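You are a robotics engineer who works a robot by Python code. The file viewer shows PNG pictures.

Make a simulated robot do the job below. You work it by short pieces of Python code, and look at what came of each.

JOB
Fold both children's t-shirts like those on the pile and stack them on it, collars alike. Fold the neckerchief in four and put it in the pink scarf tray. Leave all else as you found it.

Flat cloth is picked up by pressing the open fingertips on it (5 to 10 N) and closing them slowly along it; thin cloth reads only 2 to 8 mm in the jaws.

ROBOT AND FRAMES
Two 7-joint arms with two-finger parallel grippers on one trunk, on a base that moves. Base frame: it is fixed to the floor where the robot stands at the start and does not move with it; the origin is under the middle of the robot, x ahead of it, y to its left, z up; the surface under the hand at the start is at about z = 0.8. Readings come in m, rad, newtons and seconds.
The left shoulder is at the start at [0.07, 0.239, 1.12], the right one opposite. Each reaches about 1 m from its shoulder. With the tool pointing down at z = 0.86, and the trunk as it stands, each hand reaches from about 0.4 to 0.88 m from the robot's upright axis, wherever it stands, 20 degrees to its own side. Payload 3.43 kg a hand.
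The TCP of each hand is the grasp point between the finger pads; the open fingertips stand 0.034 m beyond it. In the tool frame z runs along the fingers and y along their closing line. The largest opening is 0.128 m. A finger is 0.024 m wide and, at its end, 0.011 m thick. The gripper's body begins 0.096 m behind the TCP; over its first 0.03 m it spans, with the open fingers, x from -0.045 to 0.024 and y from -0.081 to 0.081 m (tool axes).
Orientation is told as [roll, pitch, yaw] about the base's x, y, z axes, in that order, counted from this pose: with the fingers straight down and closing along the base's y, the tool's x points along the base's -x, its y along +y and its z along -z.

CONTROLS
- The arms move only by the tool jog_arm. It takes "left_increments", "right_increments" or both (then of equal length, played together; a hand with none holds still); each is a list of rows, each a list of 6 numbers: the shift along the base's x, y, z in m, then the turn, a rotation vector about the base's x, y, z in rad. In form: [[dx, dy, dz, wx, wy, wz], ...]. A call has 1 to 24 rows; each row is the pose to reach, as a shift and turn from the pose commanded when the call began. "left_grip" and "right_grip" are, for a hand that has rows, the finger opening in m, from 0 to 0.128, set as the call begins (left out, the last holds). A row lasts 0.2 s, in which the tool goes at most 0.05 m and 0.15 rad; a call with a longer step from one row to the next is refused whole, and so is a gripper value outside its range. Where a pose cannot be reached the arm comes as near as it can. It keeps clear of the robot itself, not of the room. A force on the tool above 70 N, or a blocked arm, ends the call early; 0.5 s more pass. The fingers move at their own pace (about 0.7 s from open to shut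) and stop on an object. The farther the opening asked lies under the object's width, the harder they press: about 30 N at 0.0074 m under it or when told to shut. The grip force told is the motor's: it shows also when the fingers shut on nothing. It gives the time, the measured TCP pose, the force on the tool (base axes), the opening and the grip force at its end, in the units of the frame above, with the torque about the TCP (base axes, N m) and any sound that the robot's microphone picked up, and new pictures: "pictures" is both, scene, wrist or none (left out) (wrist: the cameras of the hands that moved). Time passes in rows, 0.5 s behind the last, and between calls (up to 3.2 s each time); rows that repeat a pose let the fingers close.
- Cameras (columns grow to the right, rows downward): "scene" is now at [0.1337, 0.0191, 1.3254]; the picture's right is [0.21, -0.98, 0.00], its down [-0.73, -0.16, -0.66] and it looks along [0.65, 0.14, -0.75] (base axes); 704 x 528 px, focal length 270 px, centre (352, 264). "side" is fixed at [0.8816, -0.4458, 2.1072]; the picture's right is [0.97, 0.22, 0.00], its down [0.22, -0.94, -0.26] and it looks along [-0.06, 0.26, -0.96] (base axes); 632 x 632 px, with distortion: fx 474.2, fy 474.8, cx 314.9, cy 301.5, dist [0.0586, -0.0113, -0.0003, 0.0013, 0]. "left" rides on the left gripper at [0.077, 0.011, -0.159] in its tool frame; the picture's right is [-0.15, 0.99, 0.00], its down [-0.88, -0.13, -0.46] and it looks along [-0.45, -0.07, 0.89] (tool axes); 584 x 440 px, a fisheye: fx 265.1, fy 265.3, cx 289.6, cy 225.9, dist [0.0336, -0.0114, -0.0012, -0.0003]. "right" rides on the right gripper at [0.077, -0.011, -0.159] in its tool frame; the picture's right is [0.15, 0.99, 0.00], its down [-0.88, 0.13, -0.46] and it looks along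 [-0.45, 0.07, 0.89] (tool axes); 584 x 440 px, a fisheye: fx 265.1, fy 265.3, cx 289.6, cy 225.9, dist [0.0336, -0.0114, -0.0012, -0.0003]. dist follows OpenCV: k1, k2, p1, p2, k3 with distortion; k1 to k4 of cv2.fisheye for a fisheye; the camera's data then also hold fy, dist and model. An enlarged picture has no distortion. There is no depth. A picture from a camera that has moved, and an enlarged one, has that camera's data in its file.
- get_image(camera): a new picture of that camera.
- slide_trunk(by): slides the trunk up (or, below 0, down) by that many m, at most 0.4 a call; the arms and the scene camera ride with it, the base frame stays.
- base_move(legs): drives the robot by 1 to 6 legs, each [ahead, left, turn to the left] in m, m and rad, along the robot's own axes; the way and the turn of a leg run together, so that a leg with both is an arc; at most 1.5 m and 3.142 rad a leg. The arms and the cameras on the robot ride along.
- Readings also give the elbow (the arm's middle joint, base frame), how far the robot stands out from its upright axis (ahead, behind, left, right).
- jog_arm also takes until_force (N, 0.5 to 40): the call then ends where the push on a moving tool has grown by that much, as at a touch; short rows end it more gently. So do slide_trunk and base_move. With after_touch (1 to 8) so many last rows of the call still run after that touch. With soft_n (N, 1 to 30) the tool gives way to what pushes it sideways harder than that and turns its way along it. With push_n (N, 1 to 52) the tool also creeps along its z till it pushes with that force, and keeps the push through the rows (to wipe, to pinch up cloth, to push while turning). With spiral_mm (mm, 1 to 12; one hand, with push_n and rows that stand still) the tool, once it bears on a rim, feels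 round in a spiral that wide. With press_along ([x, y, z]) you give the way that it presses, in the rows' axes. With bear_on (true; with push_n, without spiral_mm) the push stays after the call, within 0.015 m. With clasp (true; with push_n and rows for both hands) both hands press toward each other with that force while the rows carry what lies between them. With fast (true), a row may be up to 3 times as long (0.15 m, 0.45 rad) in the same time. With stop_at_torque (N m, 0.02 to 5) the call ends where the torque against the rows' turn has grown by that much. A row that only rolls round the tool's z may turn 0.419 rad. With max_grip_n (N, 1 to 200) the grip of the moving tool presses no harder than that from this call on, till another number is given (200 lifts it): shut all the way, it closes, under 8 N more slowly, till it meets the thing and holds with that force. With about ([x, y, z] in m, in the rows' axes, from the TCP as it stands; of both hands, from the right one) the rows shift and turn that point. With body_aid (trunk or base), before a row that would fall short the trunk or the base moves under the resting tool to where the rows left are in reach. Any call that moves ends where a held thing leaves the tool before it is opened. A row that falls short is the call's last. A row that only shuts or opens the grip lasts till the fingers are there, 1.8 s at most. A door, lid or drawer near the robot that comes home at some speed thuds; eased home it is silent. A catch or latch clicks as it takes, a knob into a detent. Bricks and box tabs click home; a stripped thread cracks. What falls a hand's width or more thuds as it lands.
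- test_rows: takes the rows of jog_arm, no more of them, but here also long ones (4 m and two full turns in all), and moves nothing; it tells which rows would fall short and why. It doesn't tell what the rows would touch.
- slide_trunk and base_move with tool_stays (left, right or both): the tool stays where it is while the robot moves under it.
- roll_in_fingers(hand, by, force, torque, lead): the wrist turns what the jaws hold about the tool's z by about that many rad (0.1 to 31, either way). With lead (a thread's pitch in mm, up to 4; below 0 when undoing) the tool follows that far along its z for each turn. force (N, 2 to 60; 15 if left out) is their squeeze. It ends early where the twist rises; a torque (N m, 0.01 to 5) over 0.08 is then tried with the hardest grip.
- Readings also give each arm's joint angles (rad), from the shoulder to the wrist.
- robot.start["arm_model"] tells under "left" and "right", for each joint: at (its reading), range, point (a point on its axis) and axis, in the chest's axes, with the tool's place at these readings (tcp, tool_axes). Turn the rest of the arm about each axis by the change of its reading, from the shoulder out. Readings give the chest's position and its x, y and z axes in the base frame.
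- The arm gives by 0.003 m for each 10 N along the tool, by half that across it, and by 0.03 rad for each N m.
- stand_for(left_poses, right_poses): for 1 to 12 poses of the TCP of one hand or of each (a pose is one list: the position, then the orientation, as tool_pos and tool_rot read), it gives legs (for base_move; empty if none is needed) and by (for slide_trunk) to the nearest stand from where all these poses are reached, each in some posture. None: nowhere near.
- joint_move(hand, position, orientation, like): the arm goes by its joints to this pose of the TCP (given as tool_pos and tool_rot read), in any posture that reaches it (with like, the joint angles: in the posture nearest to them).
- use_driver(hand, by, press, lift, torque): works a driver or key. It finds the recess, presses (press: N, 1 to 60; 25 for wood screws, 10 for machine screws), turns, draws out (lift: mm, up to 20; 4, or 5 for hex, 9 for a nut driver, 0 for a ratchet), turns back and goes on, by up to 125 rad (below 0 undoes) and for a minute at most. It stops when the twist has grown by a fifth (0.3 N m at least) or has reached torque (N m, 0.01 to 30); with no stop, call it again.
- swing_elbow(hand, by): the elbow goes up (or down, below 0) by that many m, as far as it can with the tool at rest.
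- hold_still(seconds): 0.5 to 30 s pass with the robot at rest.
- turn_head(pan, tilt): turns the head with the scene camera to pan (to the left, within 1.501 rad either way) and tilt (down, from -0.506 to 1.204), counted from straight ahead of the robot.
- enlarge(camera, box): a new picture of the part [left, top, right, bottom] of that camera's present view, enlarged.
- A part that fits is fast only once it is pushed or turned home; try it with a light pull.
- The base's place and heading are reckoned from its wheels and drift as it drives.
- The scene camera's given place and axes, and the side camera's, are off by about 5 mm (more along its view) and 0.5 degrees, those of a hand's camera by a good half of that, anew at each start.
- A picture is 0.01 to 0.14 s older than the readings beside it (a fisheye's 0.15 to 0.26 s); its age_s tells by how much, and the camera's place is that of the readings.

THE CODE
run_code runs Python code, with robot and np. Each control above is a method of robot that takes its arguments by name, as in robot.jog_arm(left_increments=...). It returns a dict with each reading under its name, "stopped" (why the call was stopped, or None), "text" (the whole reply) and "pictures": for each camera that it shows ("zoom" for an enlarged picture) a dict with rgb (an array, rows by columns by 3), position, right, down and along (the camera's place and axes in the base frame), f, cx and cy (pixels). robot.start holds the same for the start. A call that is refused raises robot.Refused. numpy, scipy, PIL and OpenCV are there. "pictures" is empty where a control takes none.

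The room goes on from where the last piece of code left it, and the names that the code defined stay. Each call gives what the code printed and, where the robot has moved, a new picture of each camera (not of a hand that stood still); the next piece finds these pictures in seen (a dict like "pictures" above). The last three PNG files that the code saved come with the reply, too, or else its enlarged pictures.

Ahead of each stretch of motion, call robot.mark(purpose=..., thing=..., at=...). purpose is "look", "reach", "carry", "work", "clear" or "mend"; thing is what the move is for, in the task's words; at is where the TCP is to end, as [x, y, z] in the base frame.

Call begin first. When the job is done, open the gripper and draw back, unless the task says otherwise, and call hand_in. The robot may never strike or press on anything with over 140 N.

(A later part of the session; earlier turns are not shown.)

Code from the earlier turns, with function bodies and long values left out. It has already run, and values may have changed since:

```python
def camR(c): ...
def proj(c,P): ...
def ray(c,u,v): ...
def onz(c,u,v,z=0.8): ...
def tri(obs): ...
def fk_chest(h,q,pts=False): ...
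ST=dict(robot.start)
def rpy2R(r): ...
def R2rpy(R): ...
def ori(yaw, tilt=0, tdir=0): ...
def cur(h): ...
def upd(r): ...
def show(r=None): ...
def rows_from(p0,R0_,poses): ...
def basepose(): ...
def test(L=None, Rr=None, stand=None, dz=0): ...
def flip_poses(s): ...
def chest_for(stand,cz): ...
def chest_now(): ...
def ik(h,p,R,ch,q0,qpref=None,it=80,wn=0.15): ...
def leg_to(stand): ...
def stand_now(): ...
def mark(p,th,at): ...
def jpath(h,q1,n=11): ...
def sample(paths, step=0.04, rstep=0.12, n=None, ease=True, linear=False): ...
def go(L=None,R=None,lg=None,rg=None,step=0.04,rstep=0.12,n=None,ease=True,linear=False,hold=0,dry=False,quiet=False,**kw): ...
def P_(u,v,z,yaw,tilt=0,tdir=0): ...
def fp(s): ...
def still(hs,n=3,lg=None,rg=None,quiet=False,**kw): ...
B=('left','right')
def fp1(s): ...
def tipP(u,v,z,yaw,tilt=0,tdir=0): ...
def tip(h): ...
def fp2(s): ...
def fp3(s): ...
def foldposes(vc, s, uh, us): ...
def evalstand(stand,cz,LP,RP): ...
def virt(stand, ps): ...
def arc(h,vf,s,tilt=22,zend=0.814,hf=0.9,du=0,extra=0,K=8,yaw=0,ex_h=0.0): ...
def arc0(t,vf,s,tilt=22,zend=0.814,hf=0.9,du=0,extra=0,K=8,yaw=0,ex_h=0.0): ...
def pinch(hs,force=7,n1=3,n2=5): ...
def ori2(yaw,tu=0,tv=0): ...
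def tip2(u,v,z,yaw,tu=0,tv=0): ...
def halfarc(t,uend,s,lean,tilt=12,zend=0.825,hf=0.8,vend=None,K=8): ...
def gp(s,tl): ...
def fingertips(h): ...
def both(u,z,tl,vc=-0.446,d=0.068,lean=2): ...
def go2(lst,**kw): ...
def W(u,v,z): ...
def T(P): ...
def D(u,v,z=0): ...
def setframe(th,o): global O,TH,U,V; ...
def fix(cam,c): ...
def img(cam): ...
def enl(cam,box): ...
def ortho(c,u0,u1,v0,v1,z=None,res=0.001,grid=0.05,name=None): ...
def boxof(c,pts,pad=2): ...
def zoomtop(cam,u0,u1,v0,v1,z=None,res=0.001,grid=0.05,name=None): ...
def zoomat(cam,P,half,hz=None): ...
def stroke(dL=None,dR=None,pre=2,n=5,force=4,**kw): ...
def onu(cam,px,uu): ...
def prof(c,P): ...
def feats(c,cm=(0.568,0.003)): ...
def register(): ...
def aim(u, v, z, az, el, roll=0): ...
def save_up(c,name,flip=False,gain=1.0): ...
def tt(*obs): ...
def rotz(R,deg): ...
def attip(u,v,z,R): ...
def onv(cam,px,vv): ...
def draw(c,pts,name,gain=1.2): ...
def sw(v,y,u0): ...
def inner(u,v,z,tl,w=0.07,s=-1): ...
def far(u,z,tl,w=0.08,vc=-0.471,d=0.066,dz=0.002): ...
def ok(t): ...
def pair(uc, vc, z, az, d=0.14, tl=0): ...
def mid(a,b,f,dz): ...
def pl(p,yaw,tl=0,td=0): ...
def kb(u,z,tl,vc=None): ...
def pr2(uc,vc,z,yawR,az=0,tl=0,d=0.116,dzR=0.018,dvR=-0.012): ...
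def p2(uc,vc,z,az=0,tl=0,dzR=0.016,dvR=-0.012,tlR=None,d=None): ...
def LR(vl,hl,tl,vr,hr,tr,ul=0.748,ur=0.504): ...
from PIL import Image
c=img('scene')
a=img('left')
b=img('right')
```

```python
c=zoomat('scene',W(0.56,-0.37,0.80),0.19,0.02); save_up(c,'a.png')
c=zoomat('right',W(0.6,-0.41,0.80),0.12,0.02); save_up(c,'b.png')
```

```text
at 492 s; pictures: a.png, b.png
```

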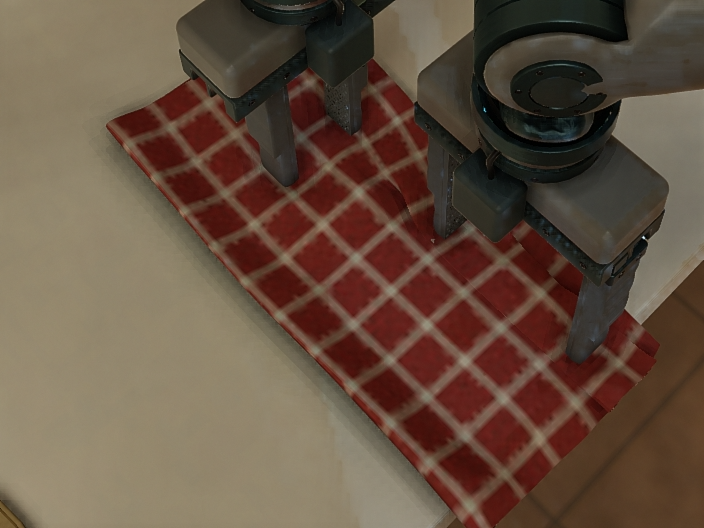

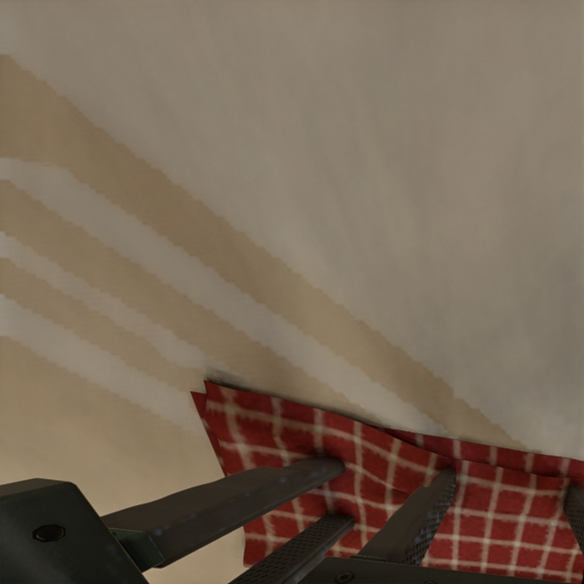

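```python
t=tip('left')
mark('work','neckerchief',W(t[0]+0.03,t[1]+0.003,0.839))
go(L=[tipP(t[0]+0.004,t[1],0.8035,-180),tipP(t[0]+0.03,t[1]+0.003,0.804,-180)],step=0.008)
zoomtop('side',0.33,0.85,-0.62,-0.1,0.802,0.0007,name='a.png')
c=zoomat('scene',W(0.56,-0.37,0.80),0.19,0.02); save_up(c,'b.png')
```

```text
left uvz [ 0.6629 -0.3821  0.838 ] F [-1.  -0.4 -0.9] w 0.0422 gf 0.1 q [ 1.03  0.39 -1.51  1.5   1.08 -1.39 -1.23] elb [ 0.74 -0.06  1.15]
right uvz [ 0.4825 -0.4099  0.837 ] F [ 1.4 -0.1  4.7] w 0.095 gf 0.1 q [ 1.13  0.42 -1.8   1.83  1.05 -1.3  -0.81] elb [ 0.22 -0.61  1.17]
t 492.9 stopped None
at 493 s; pictures: scene, left, side, a.png, b.png
```

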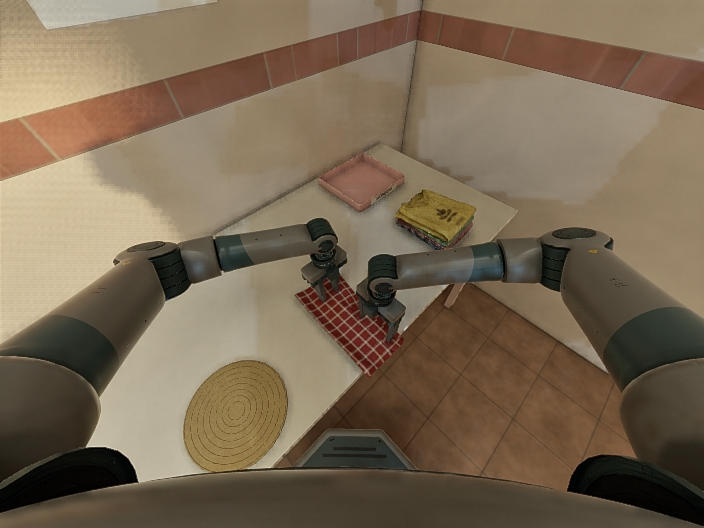

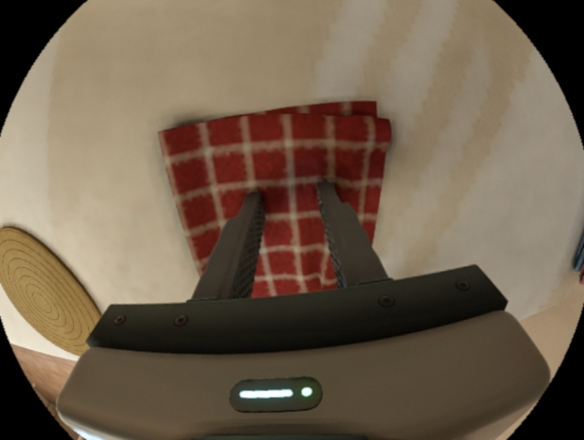

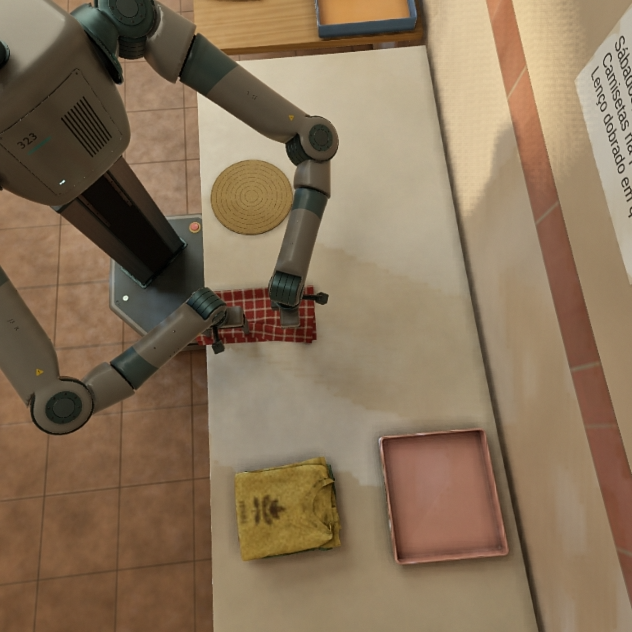

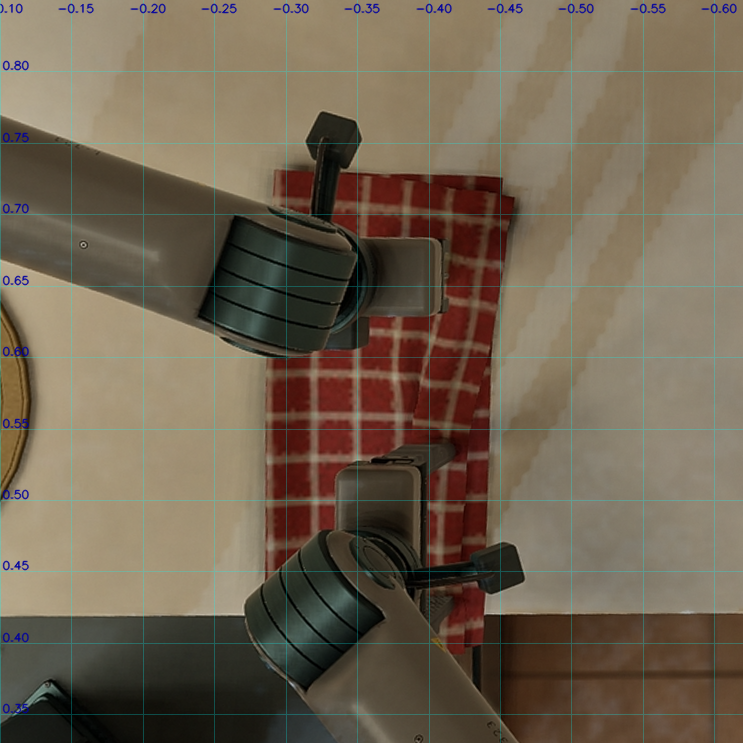

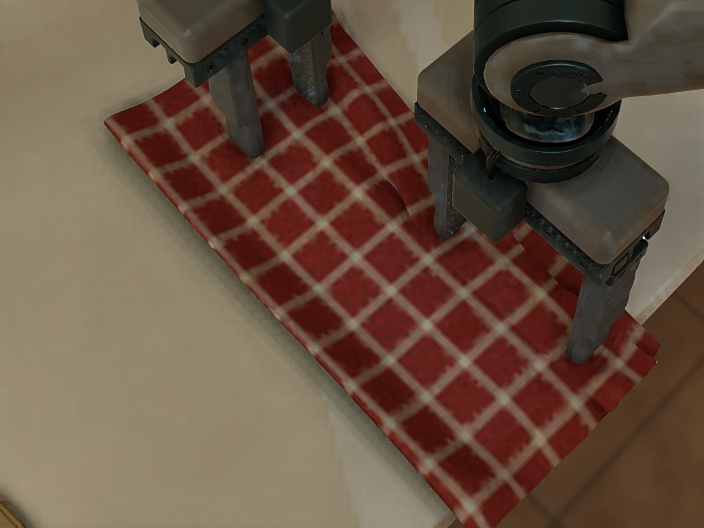

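```python
VC=-0.360
tl,tr=tip('left'),tip('right')
mark('clear','neckerchief',W(tr[0],tr[1],0.919))
go(L=[tipP(tl[0],tl[1],0.83,-180),tipP(tl[0]-0.02,tl[1]+0.01,0.885,-165)],R=[tipP(tr[0],tr[1],0.83,90),tipP(tr[0],tr[1],0.885,85)],step=0.03)
mark('reach','neckerchief',W(0.38,VC-0.056,0.919))
r=upd(robot.base_move(legs=[leg_to((-0.10,VC,0))])); show(r)
register()
print(tip('left'),tip('right'))
zoomtop('side',0.33,0.85,-0.62,-0.1,0.802,0.0007,name='a.png')
c=zoomat('scene',W(0.56,-0.37,0.80),0.19,0.02); save_up(c,'b.png')
```

```text
left uvz [ 0.6429 -0.3712  0.9162] F [ 0.2  0.4 -0.3] w 0.0422 gf 0.0 q [ 1.08  0.43 -1.43  1.71  1.12 -1.56 -0.86] elb [ 0.76 -0.05  1.17]
right uvz [ 0.4793 -0.4107  0.9148] F [-0.2 -0.4  0.4] w 0.0955 gf 0.1 q [ 1.22  0.45 -1.72  1.97  1.14 -1.43 -0.67] elb [ 0.22 -0.62  1.22]
t 494.3 stopped None
left uvz [ 0.4699 -0.2716  0.9173] F [ 0.4 -0.6  0.1] w 0.0422 gf 0.0 q [ 1.08  0.43 -1.43  1.71  1.12 -1.56 -0.86] elb [0.33 0.04 1.17]
right uvz [ 0.3785 -0.4151  0.9154] F [-0.3 -0.1 -0.1] w 0.0955 gf 0.0 q [ 1.22  0.45 -1.72  1.97  1.14 -1.42 -0.68] elb [ 0.34 -0.75  1.22]
t 497.4 stopped None
fit (array([ 0.4034, -0.0045]), 58, array([0.5694, 0.0025]), 55) dTH -4.5 O [0.0252 0.0161 0.    ] stand (np.float64(-0.0991), np.float64(-0.3409), np.float64(0.26))
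[ 0.4695 -0.2626  0.8833] [ 0.3791 -0.4067  0.8814]
at 497 s; pictures: scene, right, left, side, a.png, b.png
```

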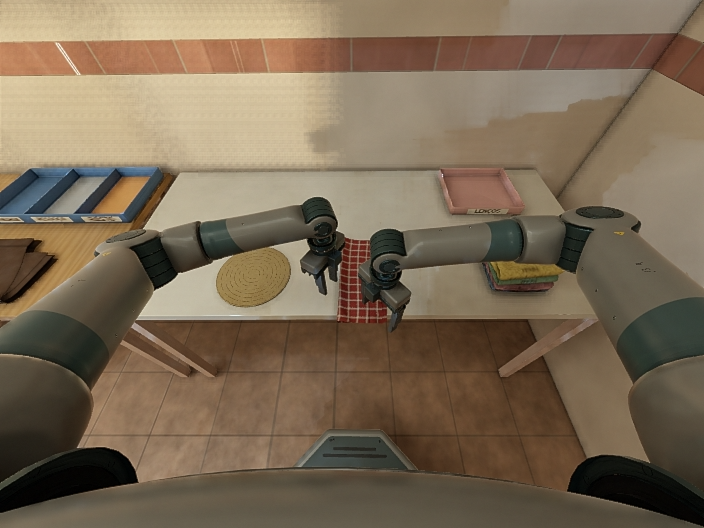

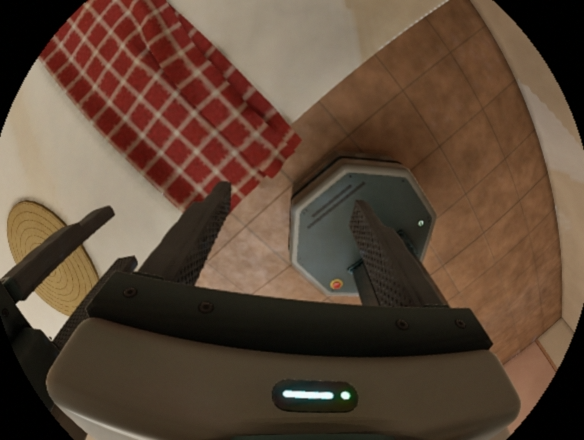

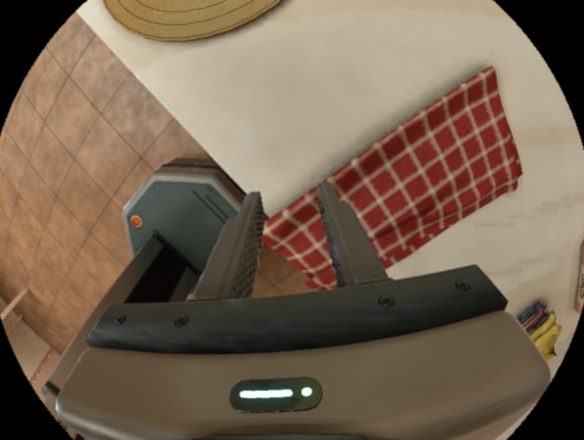

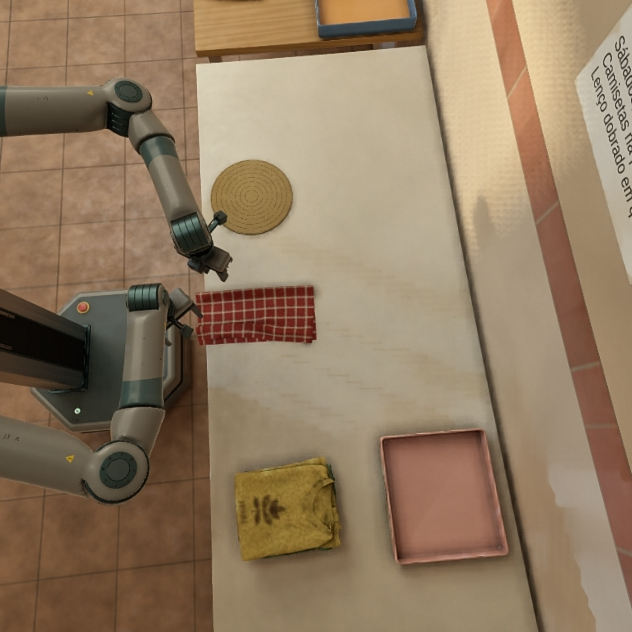

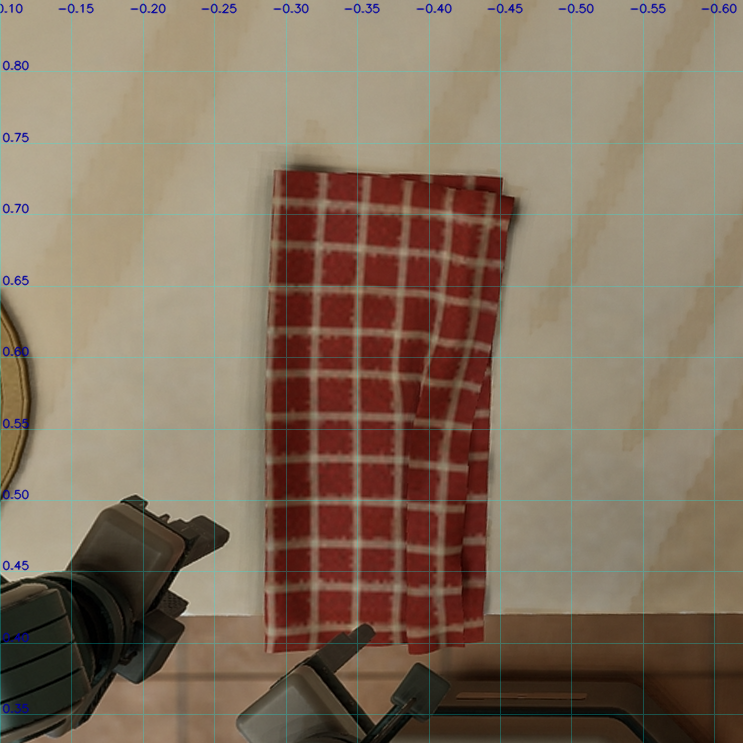

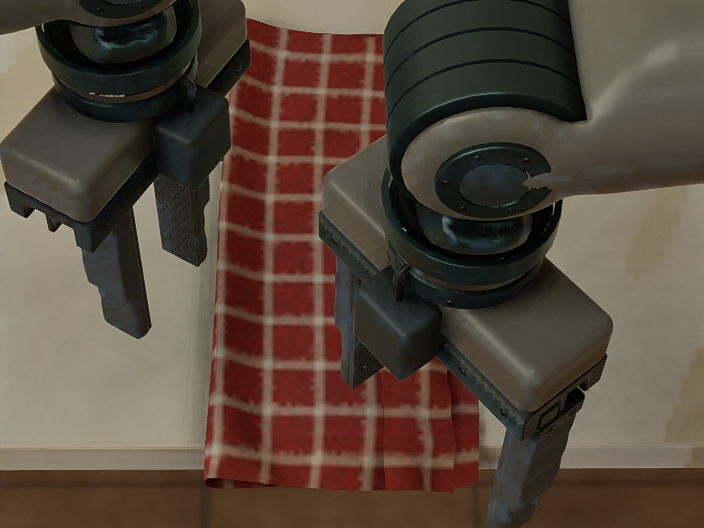

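```python
c=zoomat('right',W(0.46,-0.39,0.80),0.08,0.02); save_up(c,'a.png')
c=zoomat('left',W(0.52,-0.38,0.80),0.13,0.02); save_up(c,'b.png')
zoomtop('side',0.37,0.65,-0.48,-0.26,0.802,0.0003,grid=0.02,name='c.png')
```

```text
at 497 s; pictures: a.png, b.png, c.png
```

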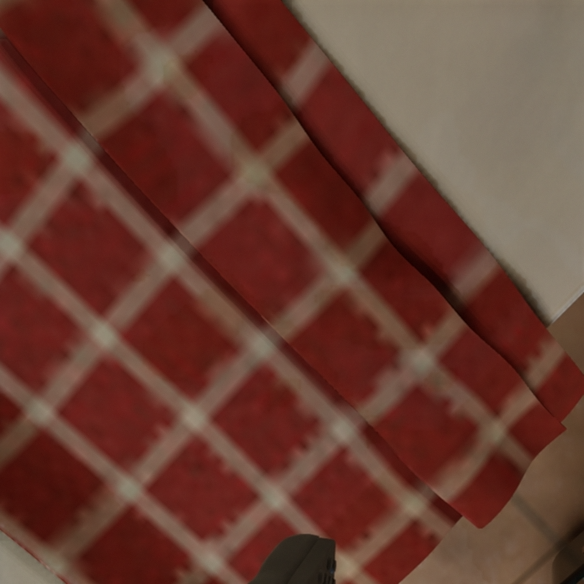

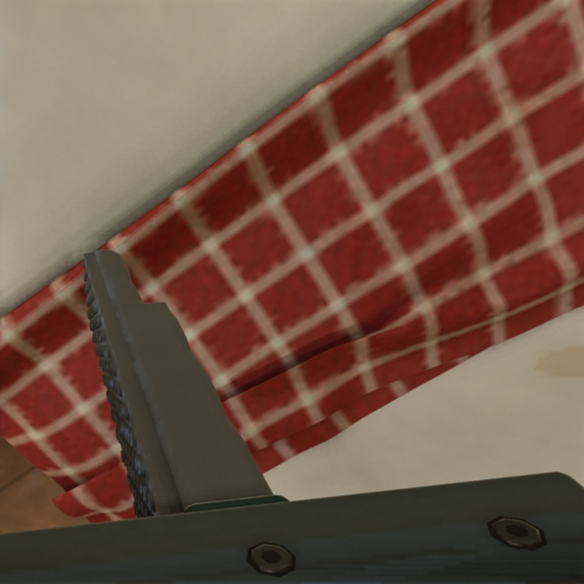

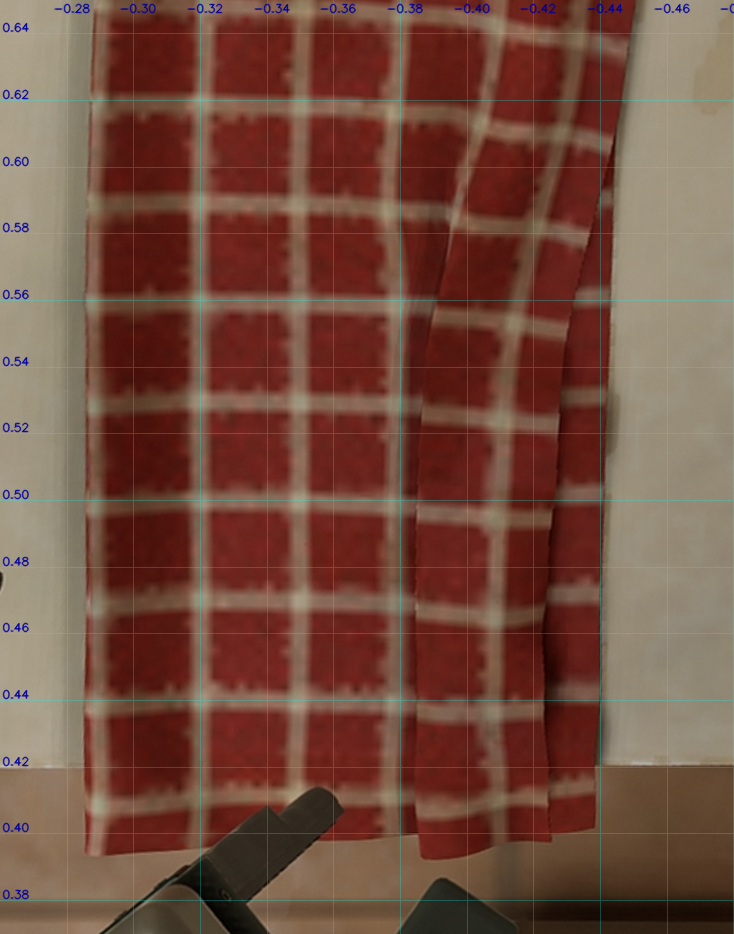

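```python
Lp=[tip2(0.488,-0.305,0.85,-95,0,-12),tip2(0.49,-0.320,0.812,-90,0,-13)]
Rp=[tip2(0.47,-0.413,0.85,98,0,0),tip2(0.488,-0.413,0.815,90,0,0)]
print(test(Lp+[tip2(0.49,-0.320,0.802,-90,0,-13)]*2,Rp+[tip2(0.488,-0.413,0.802,90,0,0),tip2(0.488,-0.44,0.802,90,0,0)]))
```

```text
every row is in reach
at 497 s; pictures: scene, side
```

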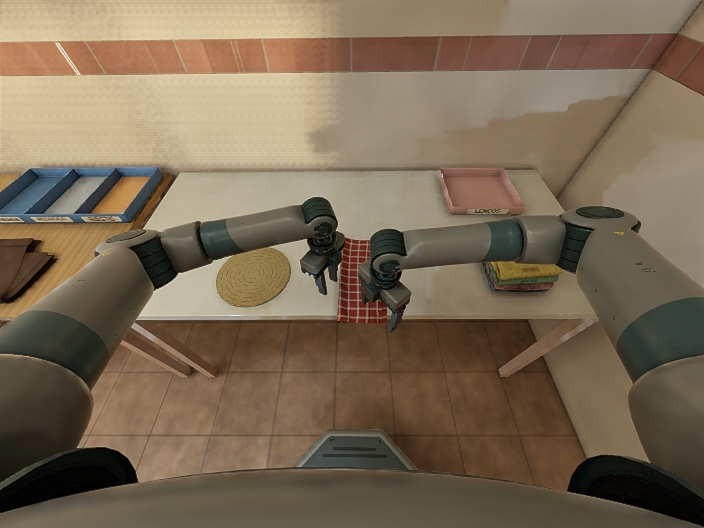

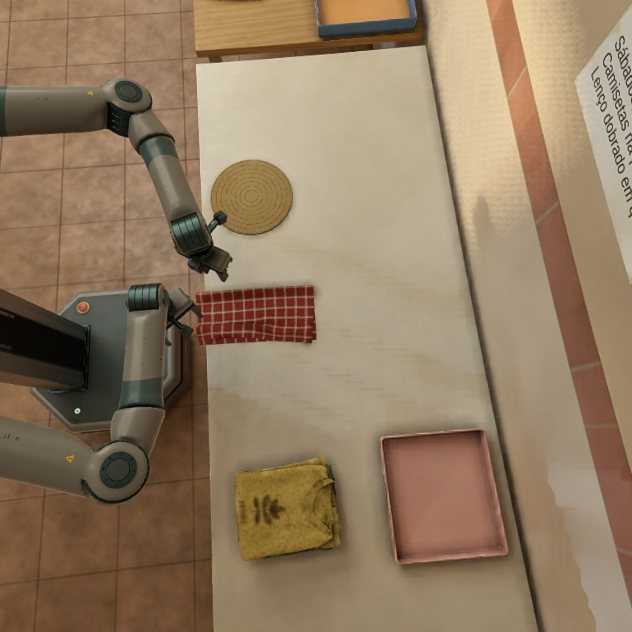

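```python
mark('reach','neckerchief',W(0.488,-0.413,0.848))
Lp=[tip2(0.482,-0.290,0.865,-100,0,-10),tip2(0.49,-0.320,0.816,-90,0,-13)]
Rp=[tip2(0.46,-0.413,0.862,102,0,0),tip2(0.488,-0.413,0.815,90,0,0)]
go(Lp,Rp,lg=0.085,rg=0.085)
c=zoomat('right',W(0.488,-0.413,0.80),0.075,0.02); save_up(c,'a.png')
ortho(c,0.38,0.60,-0.48,-0.33,0.803,0.0003,0.02,'b.png')
```

```text
left uvz [ 0.4904 -0.3099  0.8474] F [-0.4  0.2  0.5] w 0.0854 gf 0.1 q [ 0.91  0.37 -1.3   1.51  1.07 -1.33 -0.52] elb [0.3  0.02 1.11]
right uvz [ 0.4876 -0.4115  0.8486] F [ 0.2  0.5 -0.1] w 0.0844 gf 0.0 q [ 1.11  0.37 -1.61  1.52  1.14 -1.35 -0.36] elb [ 0.34 -0.71  1.17]
t 499.4 stopped None
at 499 s; pictures: scene, right, left, side, a.png, b.png
```

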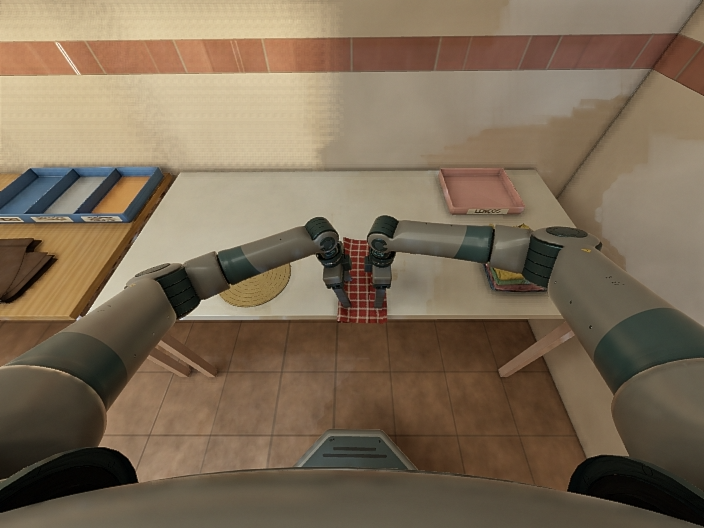

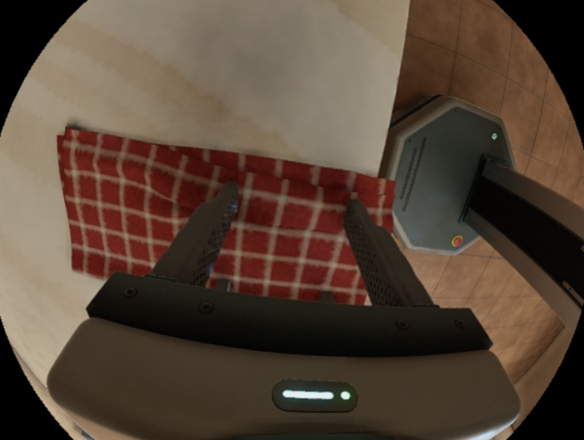

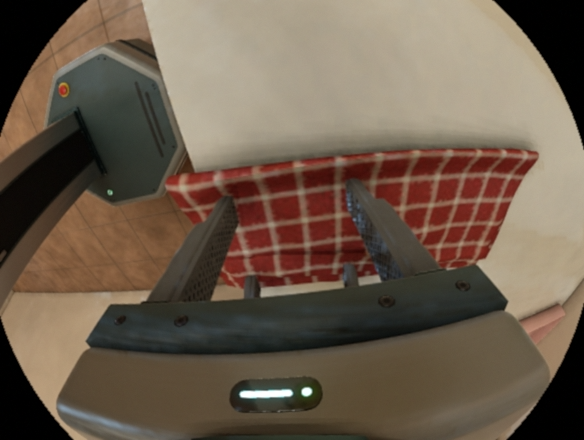

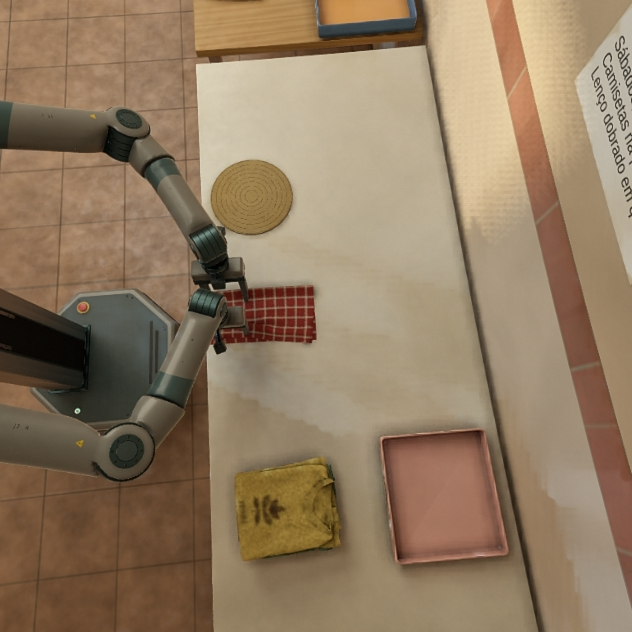

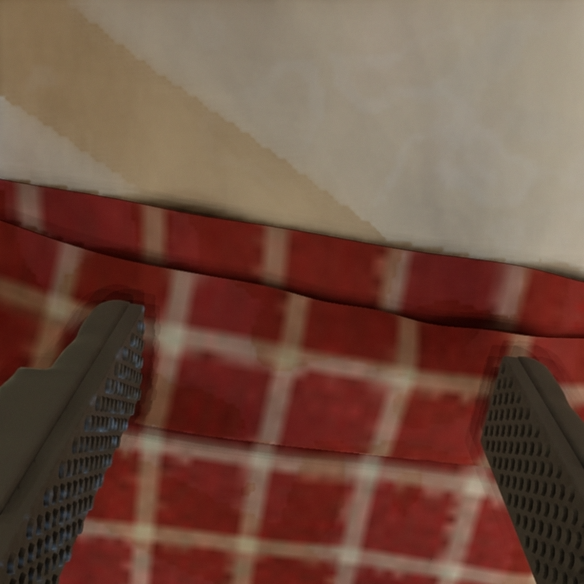

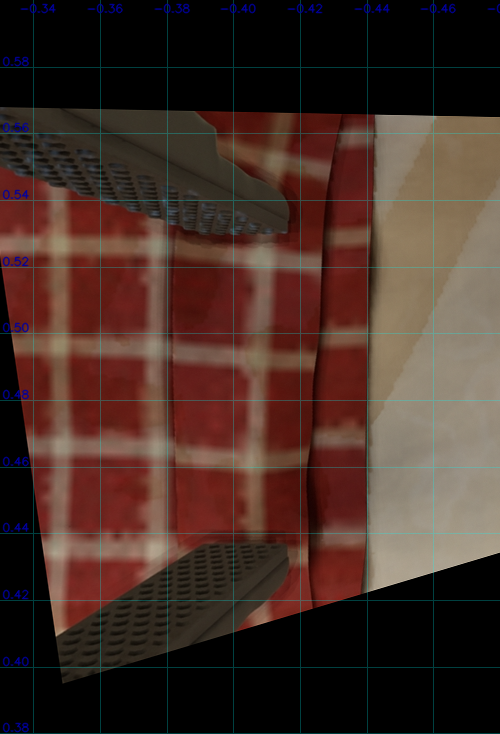

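```python
mark('work','neckerchief',W(0.488,-0.440,0.837))
go([tip2(0.49,-0.320,0.806,-90,0,-13)],[tip2(0.488,-0.4135,0.806,90,0,0)],n=2,quiet=True)
still(('left',),3,push_n=7)
stroke(None,(0.001,-0.027),pre=3,n=6,force=2.5)
c=zoomat('right',W(0.488,-0.413,0.80),0.11,0.02); save_up(c,'a.png')
zoomtop('side',0.33,0.85,-0.62,-0.1,0.802,0.0007,name='b.png')
```

```text
left uvz [ 0.4911 -0.3138  0.8363] F [-0.4  1.2  9. ] w 0.0855 gf 0.0 q [ 0.9   0.35 -1.31  1.48  1.05 -1.32 -0.53] elb [0.3  0.02 1.11]
right uvz [ 0.489  -0.4126  0.8412] F [-0.1 -0.2  0.8] w 0.0844 gf 0.1 q [ 1.1   0.37 -1.62  1.5   1.13 -1.34 -0.37] elb [ 0.34 -0.7   1.17]
t 501.2 stopped None
left uvz [ 0.4913 -0.3141  0.8363] F [-1.7  1.2  8.6] w 0.0854 gf 0.1 q [ 0.9   0.35 -1.31  1.48  1.06 -1.32 -0.53] elb [0.3  0.02 1.11]
right uvz [ 0.4904 -0.4393  0.8356] F [0.  1.3 1.1] w 0.0844 gf 0.2 q [ 1.09  0.42 -1.61  1.52  1.13 -1.32 -0.41] elb [ 0.33 -0.73  1.17]
t 503.6 stopped None
at 504 s; pictures: scene, right, left, side, a.png, b.png
```

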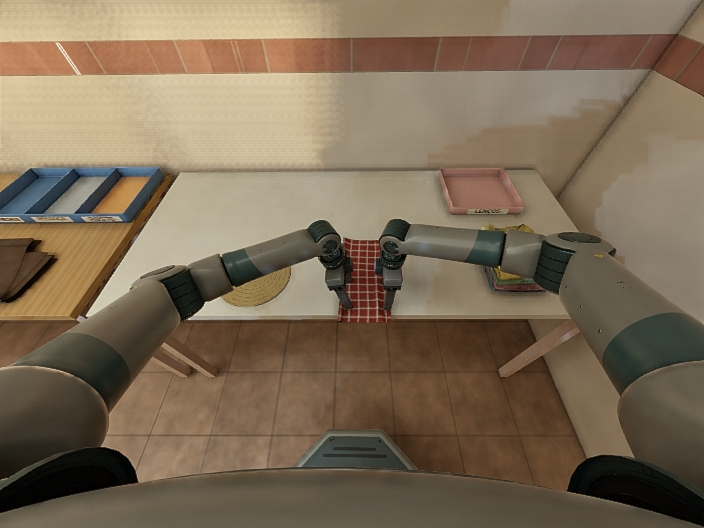

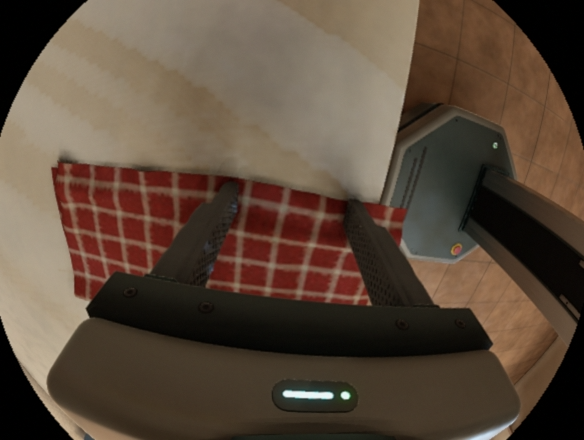

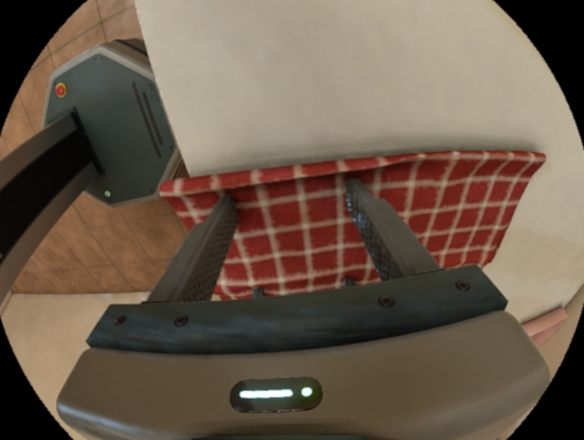

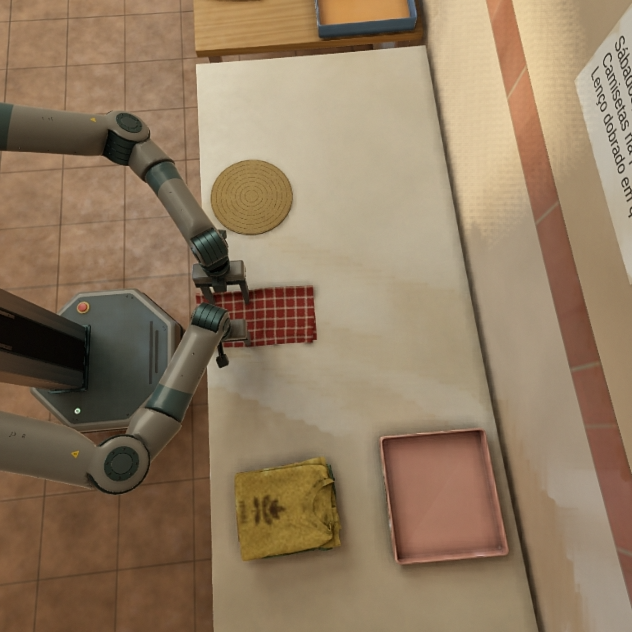

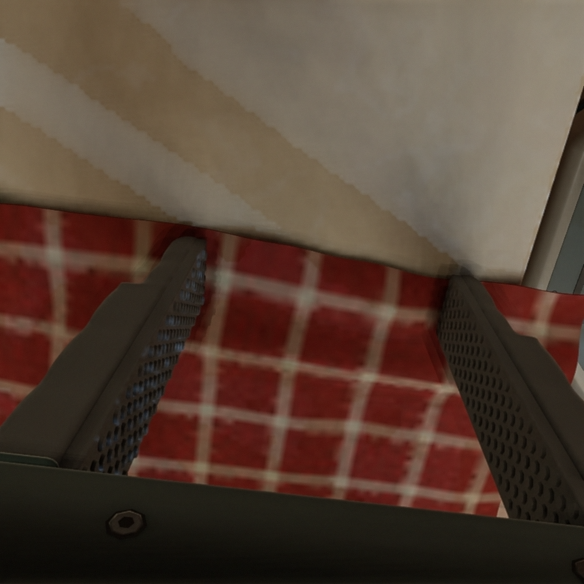

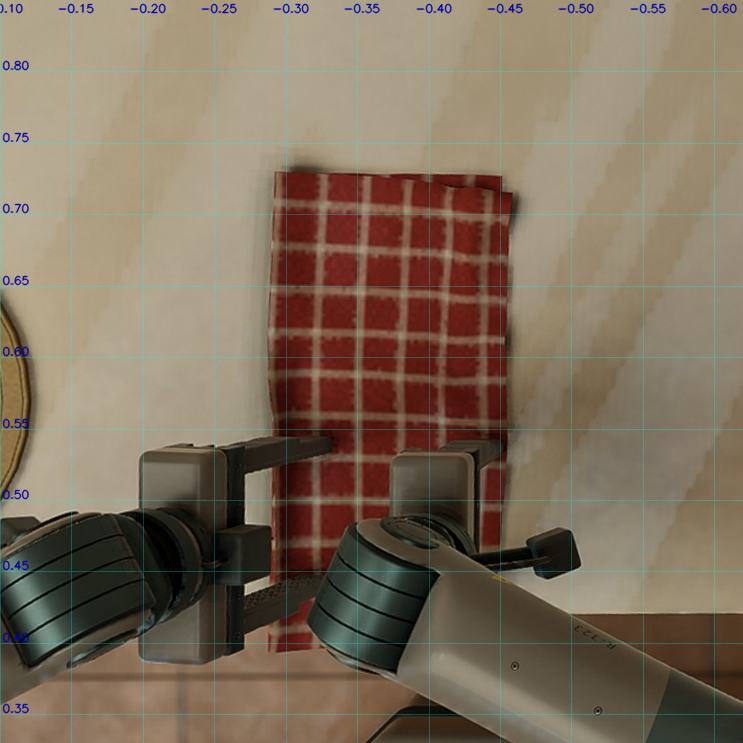

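```python
VC=-0.368
tl,tr=tip('left'),tip('right')
seq=[(tip2(tl[0],tl[1]+0.003,0.825,-90,0,-12),tip2(tr[0],tr[1],0.825,90,0,0)),
     both(0.45,0.865,12,VC,0.060,5),kb(0.385,0.875,30),kb(0.338,0.86,50),kb(0.335,0.805,80),kb(0.36,0.785,92)]
t=test([s[0] for s in seq]+[kb(0.413,0.785,92)[0]],[s[1] for s in seq]+[kb(0.413,0.785,92)[1]]); print(t)
if ok(t):
    mark('reach','neckerchief',kb(0.36,0.785,92)[1][0])
    go2(seq,lg=0.08,rg=0.08)
    print(tip('left'),tip('right'))
    a=zoomat('left',W(0.41,VC+0.056,0.79),0.06,0.04); b=zoomat('right',W(0.41,VC-0.056,0.79),0.06,0.04)
    Image.fromarray(np.hstack([a['rgb'],b['rgb']])).save('a.png')
    zoomtop('side',0.30,0.80,-0.56,-0.18,0.802,0.0006,name='b.png')
```

```text
every row is in reach
left uvz [ 0.3255 -0.3117  0.7801] F [-0.3  0.4 -0.5] w 0.0805 gf 0.1 q [ 0.43  0.25 -1.97  1.4  -1.17 -1.72  0.54] elb [ 0.14 -0.02  0.97]
right uvz [ 0.3255 -0.4275  0.7853] F [ 0.   0.3 -0.2] w 0.0793 gf 0.1 q [ 0.45  0.37 -1.99  1.49 -1.19 -1.72  0.57] elb [ 0.14 -0.71  0.99]
t 508.1 stopped None
[ 0.3594 -0.3141  0.7813] [ 0.3594 -0.4252  0.7865]
at 508 s; pictures: scene, right, left, side, a.png, b.png
```

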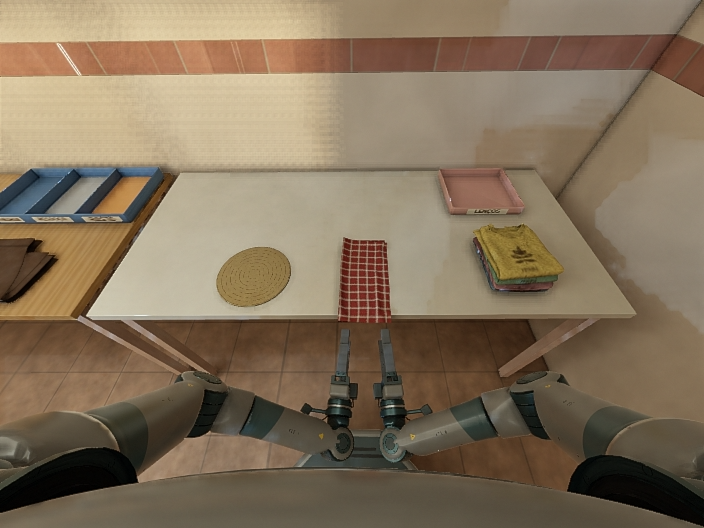

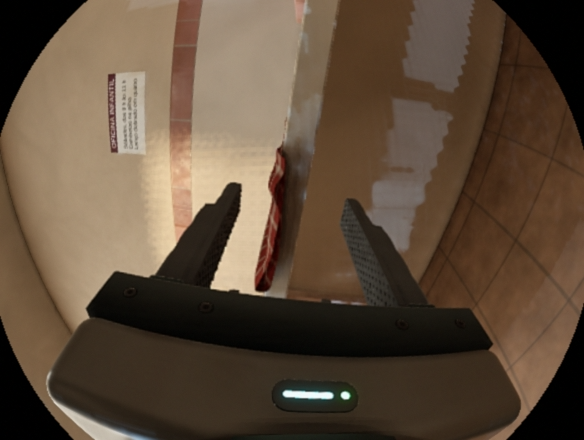

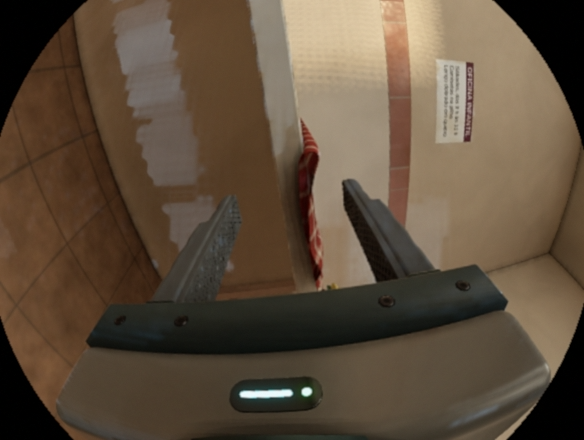

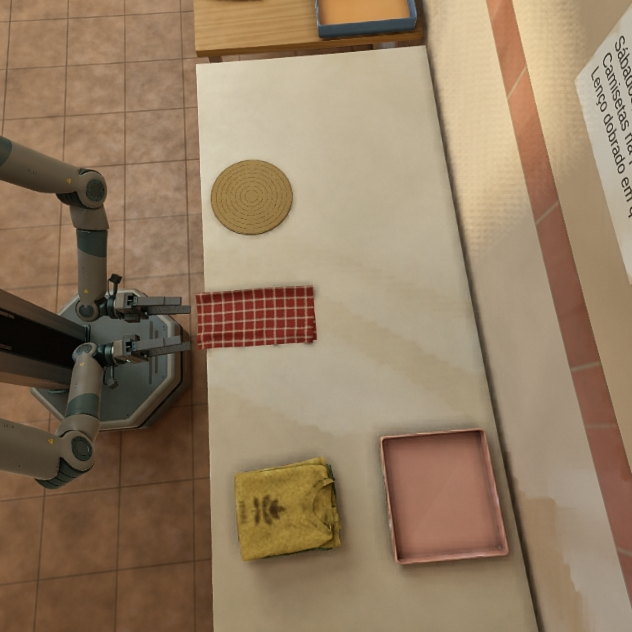

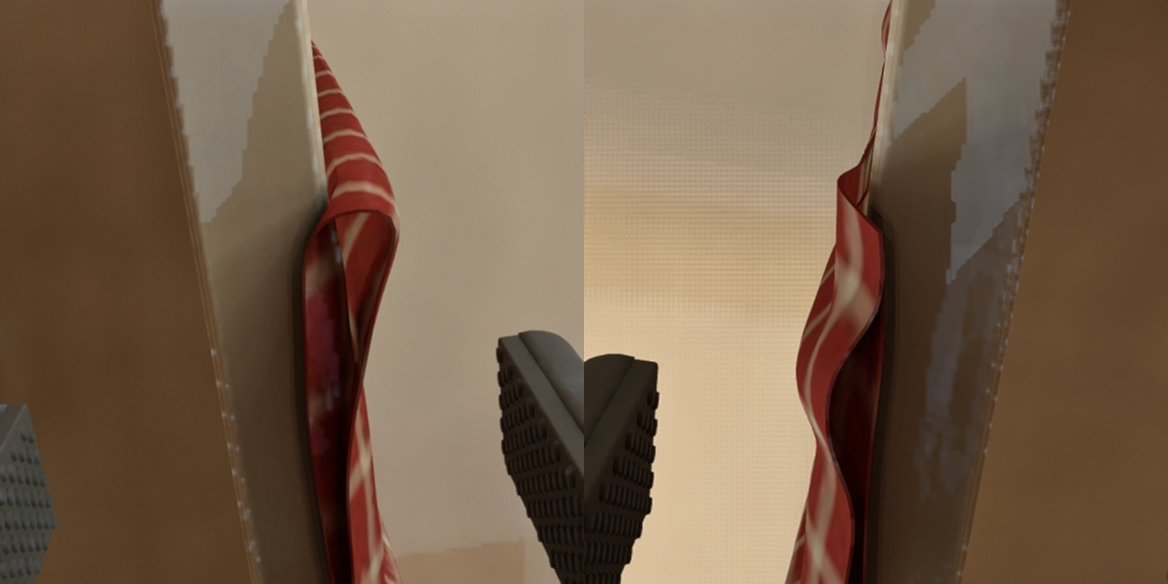

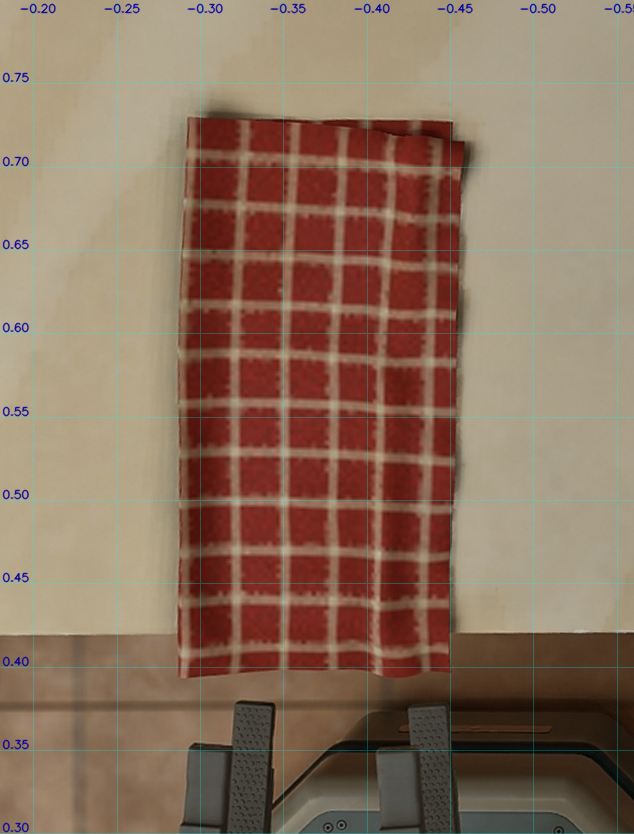

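```python
for nm,c,pts in(('L',a,[(305,260),(305,450),(398,230),(365,380),(350,520)]),('R',b,[(296,260),(255,185),(245,430),(262,500),(293,450)])):
    print(nm,[np.round(onu(c,p,0.397),4) for p in pts])
# slab edges
for u in (0.414,0.418,0.422):
    print(u,'L top',np.round(onu(a,(312,100),u),4),'bot',np.round(onu(a,(172,100),u),4),'R top',np.round(onu(b,(298,100),u),4),'bot',np.round(onu(b,(468,100),u),4))
# table edge seen by the scene camera, and upper fingertips in the same picture
c=zoomat('scene',W(0.39,VC,0.80),0.12,0.03); ortho(c,0.32,0.48,-0.50,-0.24,0.80,0.0003,0.02,'a.png'); ortho(c,0.32,0.48,-0.50,-0.24,0.833,0.0003,0.02,'b.png')
```

```text
L [array([ 0.397 , -0.2958,  0.7939]), array([ 0.397 , -0.3373,  0.7887]), array([ 0.397 , -0.2927,  0.8127]), array([ 0.397 , -0.3232,  0.8032]), array([ 0.397 , -0.3564,  0.7966])]
R [array([ 0.397 , -0.4438,  0.7918]), array([ 0.397 , -0.4552,  0.8001]), array([ 0.397 , -0.4114,  0.7968]), array([ 0.397 , -0.3978,  0.7921]), array([ 0.397 , -0.4089,  0.7877])]
0.414 L top [ 0.414  -0.2693  0.7999] bot [ 0.414  -0.2651  0.7725] R top [ 0.414  -0.466   0.7955] bot [ 0.414  -0.4703  0.7669]
0.418 L top [ 0.418  -0.27    0.8002] bot [ 0.418  -0.2658  0.7722] R top [ 0.418  -0.4652  0.7956] bot [ 0.418  -0.4696  0.7666]
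0.422 L top [ 0.422  -0.2708  0.8004] bot [ 0.422  -0.2665  0.772 ] R top [ 0.422  -0.4644  0.7957] bot [ 0.422  -0.4688  0.7662]
at 508 s; pictures: a.png, b.png
```

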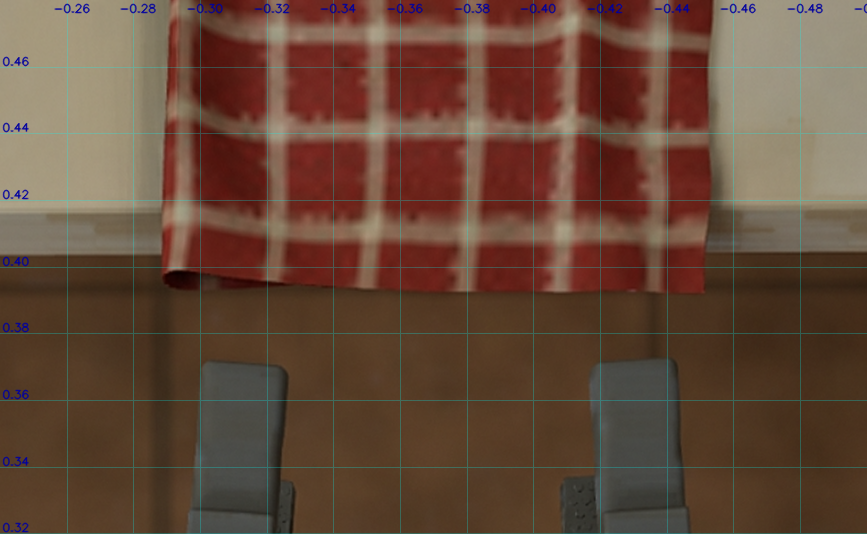

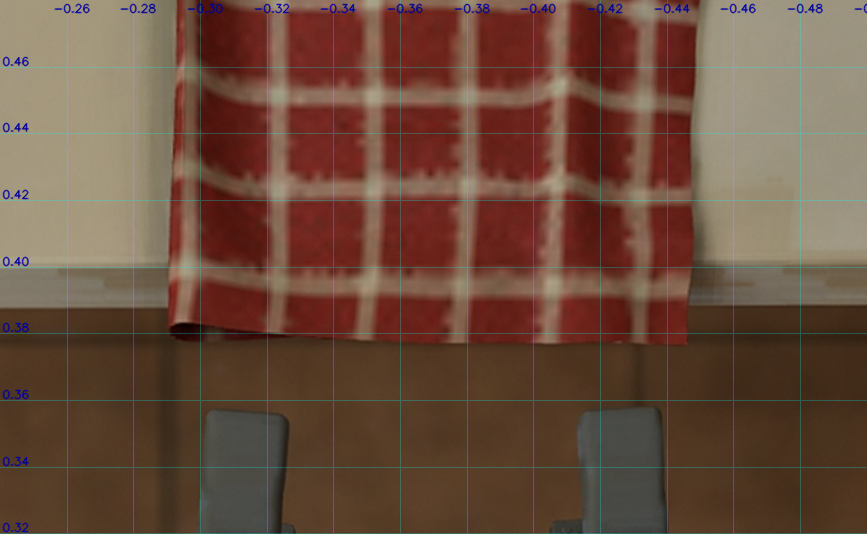

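```python
mark('reach','neckerchief',kb(0.414,0.802,91)[1][0])
go2([kb(0.385,0.796,91.5),kb(0.4138,0.800,91)],lg=0.056,rg=0.056,step=0.015)
print(tip('left'),tip('right'))
a=zoomat('left',W(0.41,VC+0.056,0.80),0.05,0.04); b=zoomat('right',W(0.41,VC-0.056,0.80),0.05,0.04)
Image.fromarray(np.hstack([a['rgb'],b['rgb']])).save('a.png')
c=zoomat('scene',W(0.39,VC,0.80),0.12,0.03); ortho(c,0.32,0.48,-0.50,-0.24,0.80,0.0003,0.02,'b.png')
```

```text
left uvz [ 0.381  -0.3085  0.7991] F [-0.4  0.4  0.4] w 0.0561 gf 0.0 q [ 0.52  0.27 -1.94  1.45 -1.1  -1.65  0.51] elb [ 0.17 -0.02  0.99]
right uvz [ 0.3812 -0.4259  0.795 ] F [-0.2  0.   0.7] w 0.0563 gf 0.1 q [ 0.53  0.38 -1.96  1.5  -1.12 -1.65  0.56] elb [ 0.17 -0.71  1.  ]
t 509.7 stopped None
[ 0.4149 -0.3108  0.7996] [ 0.4151 -0.4235  0.7955]
at 510 s; pictures: scene, right, left, side, a.png, b.png
```

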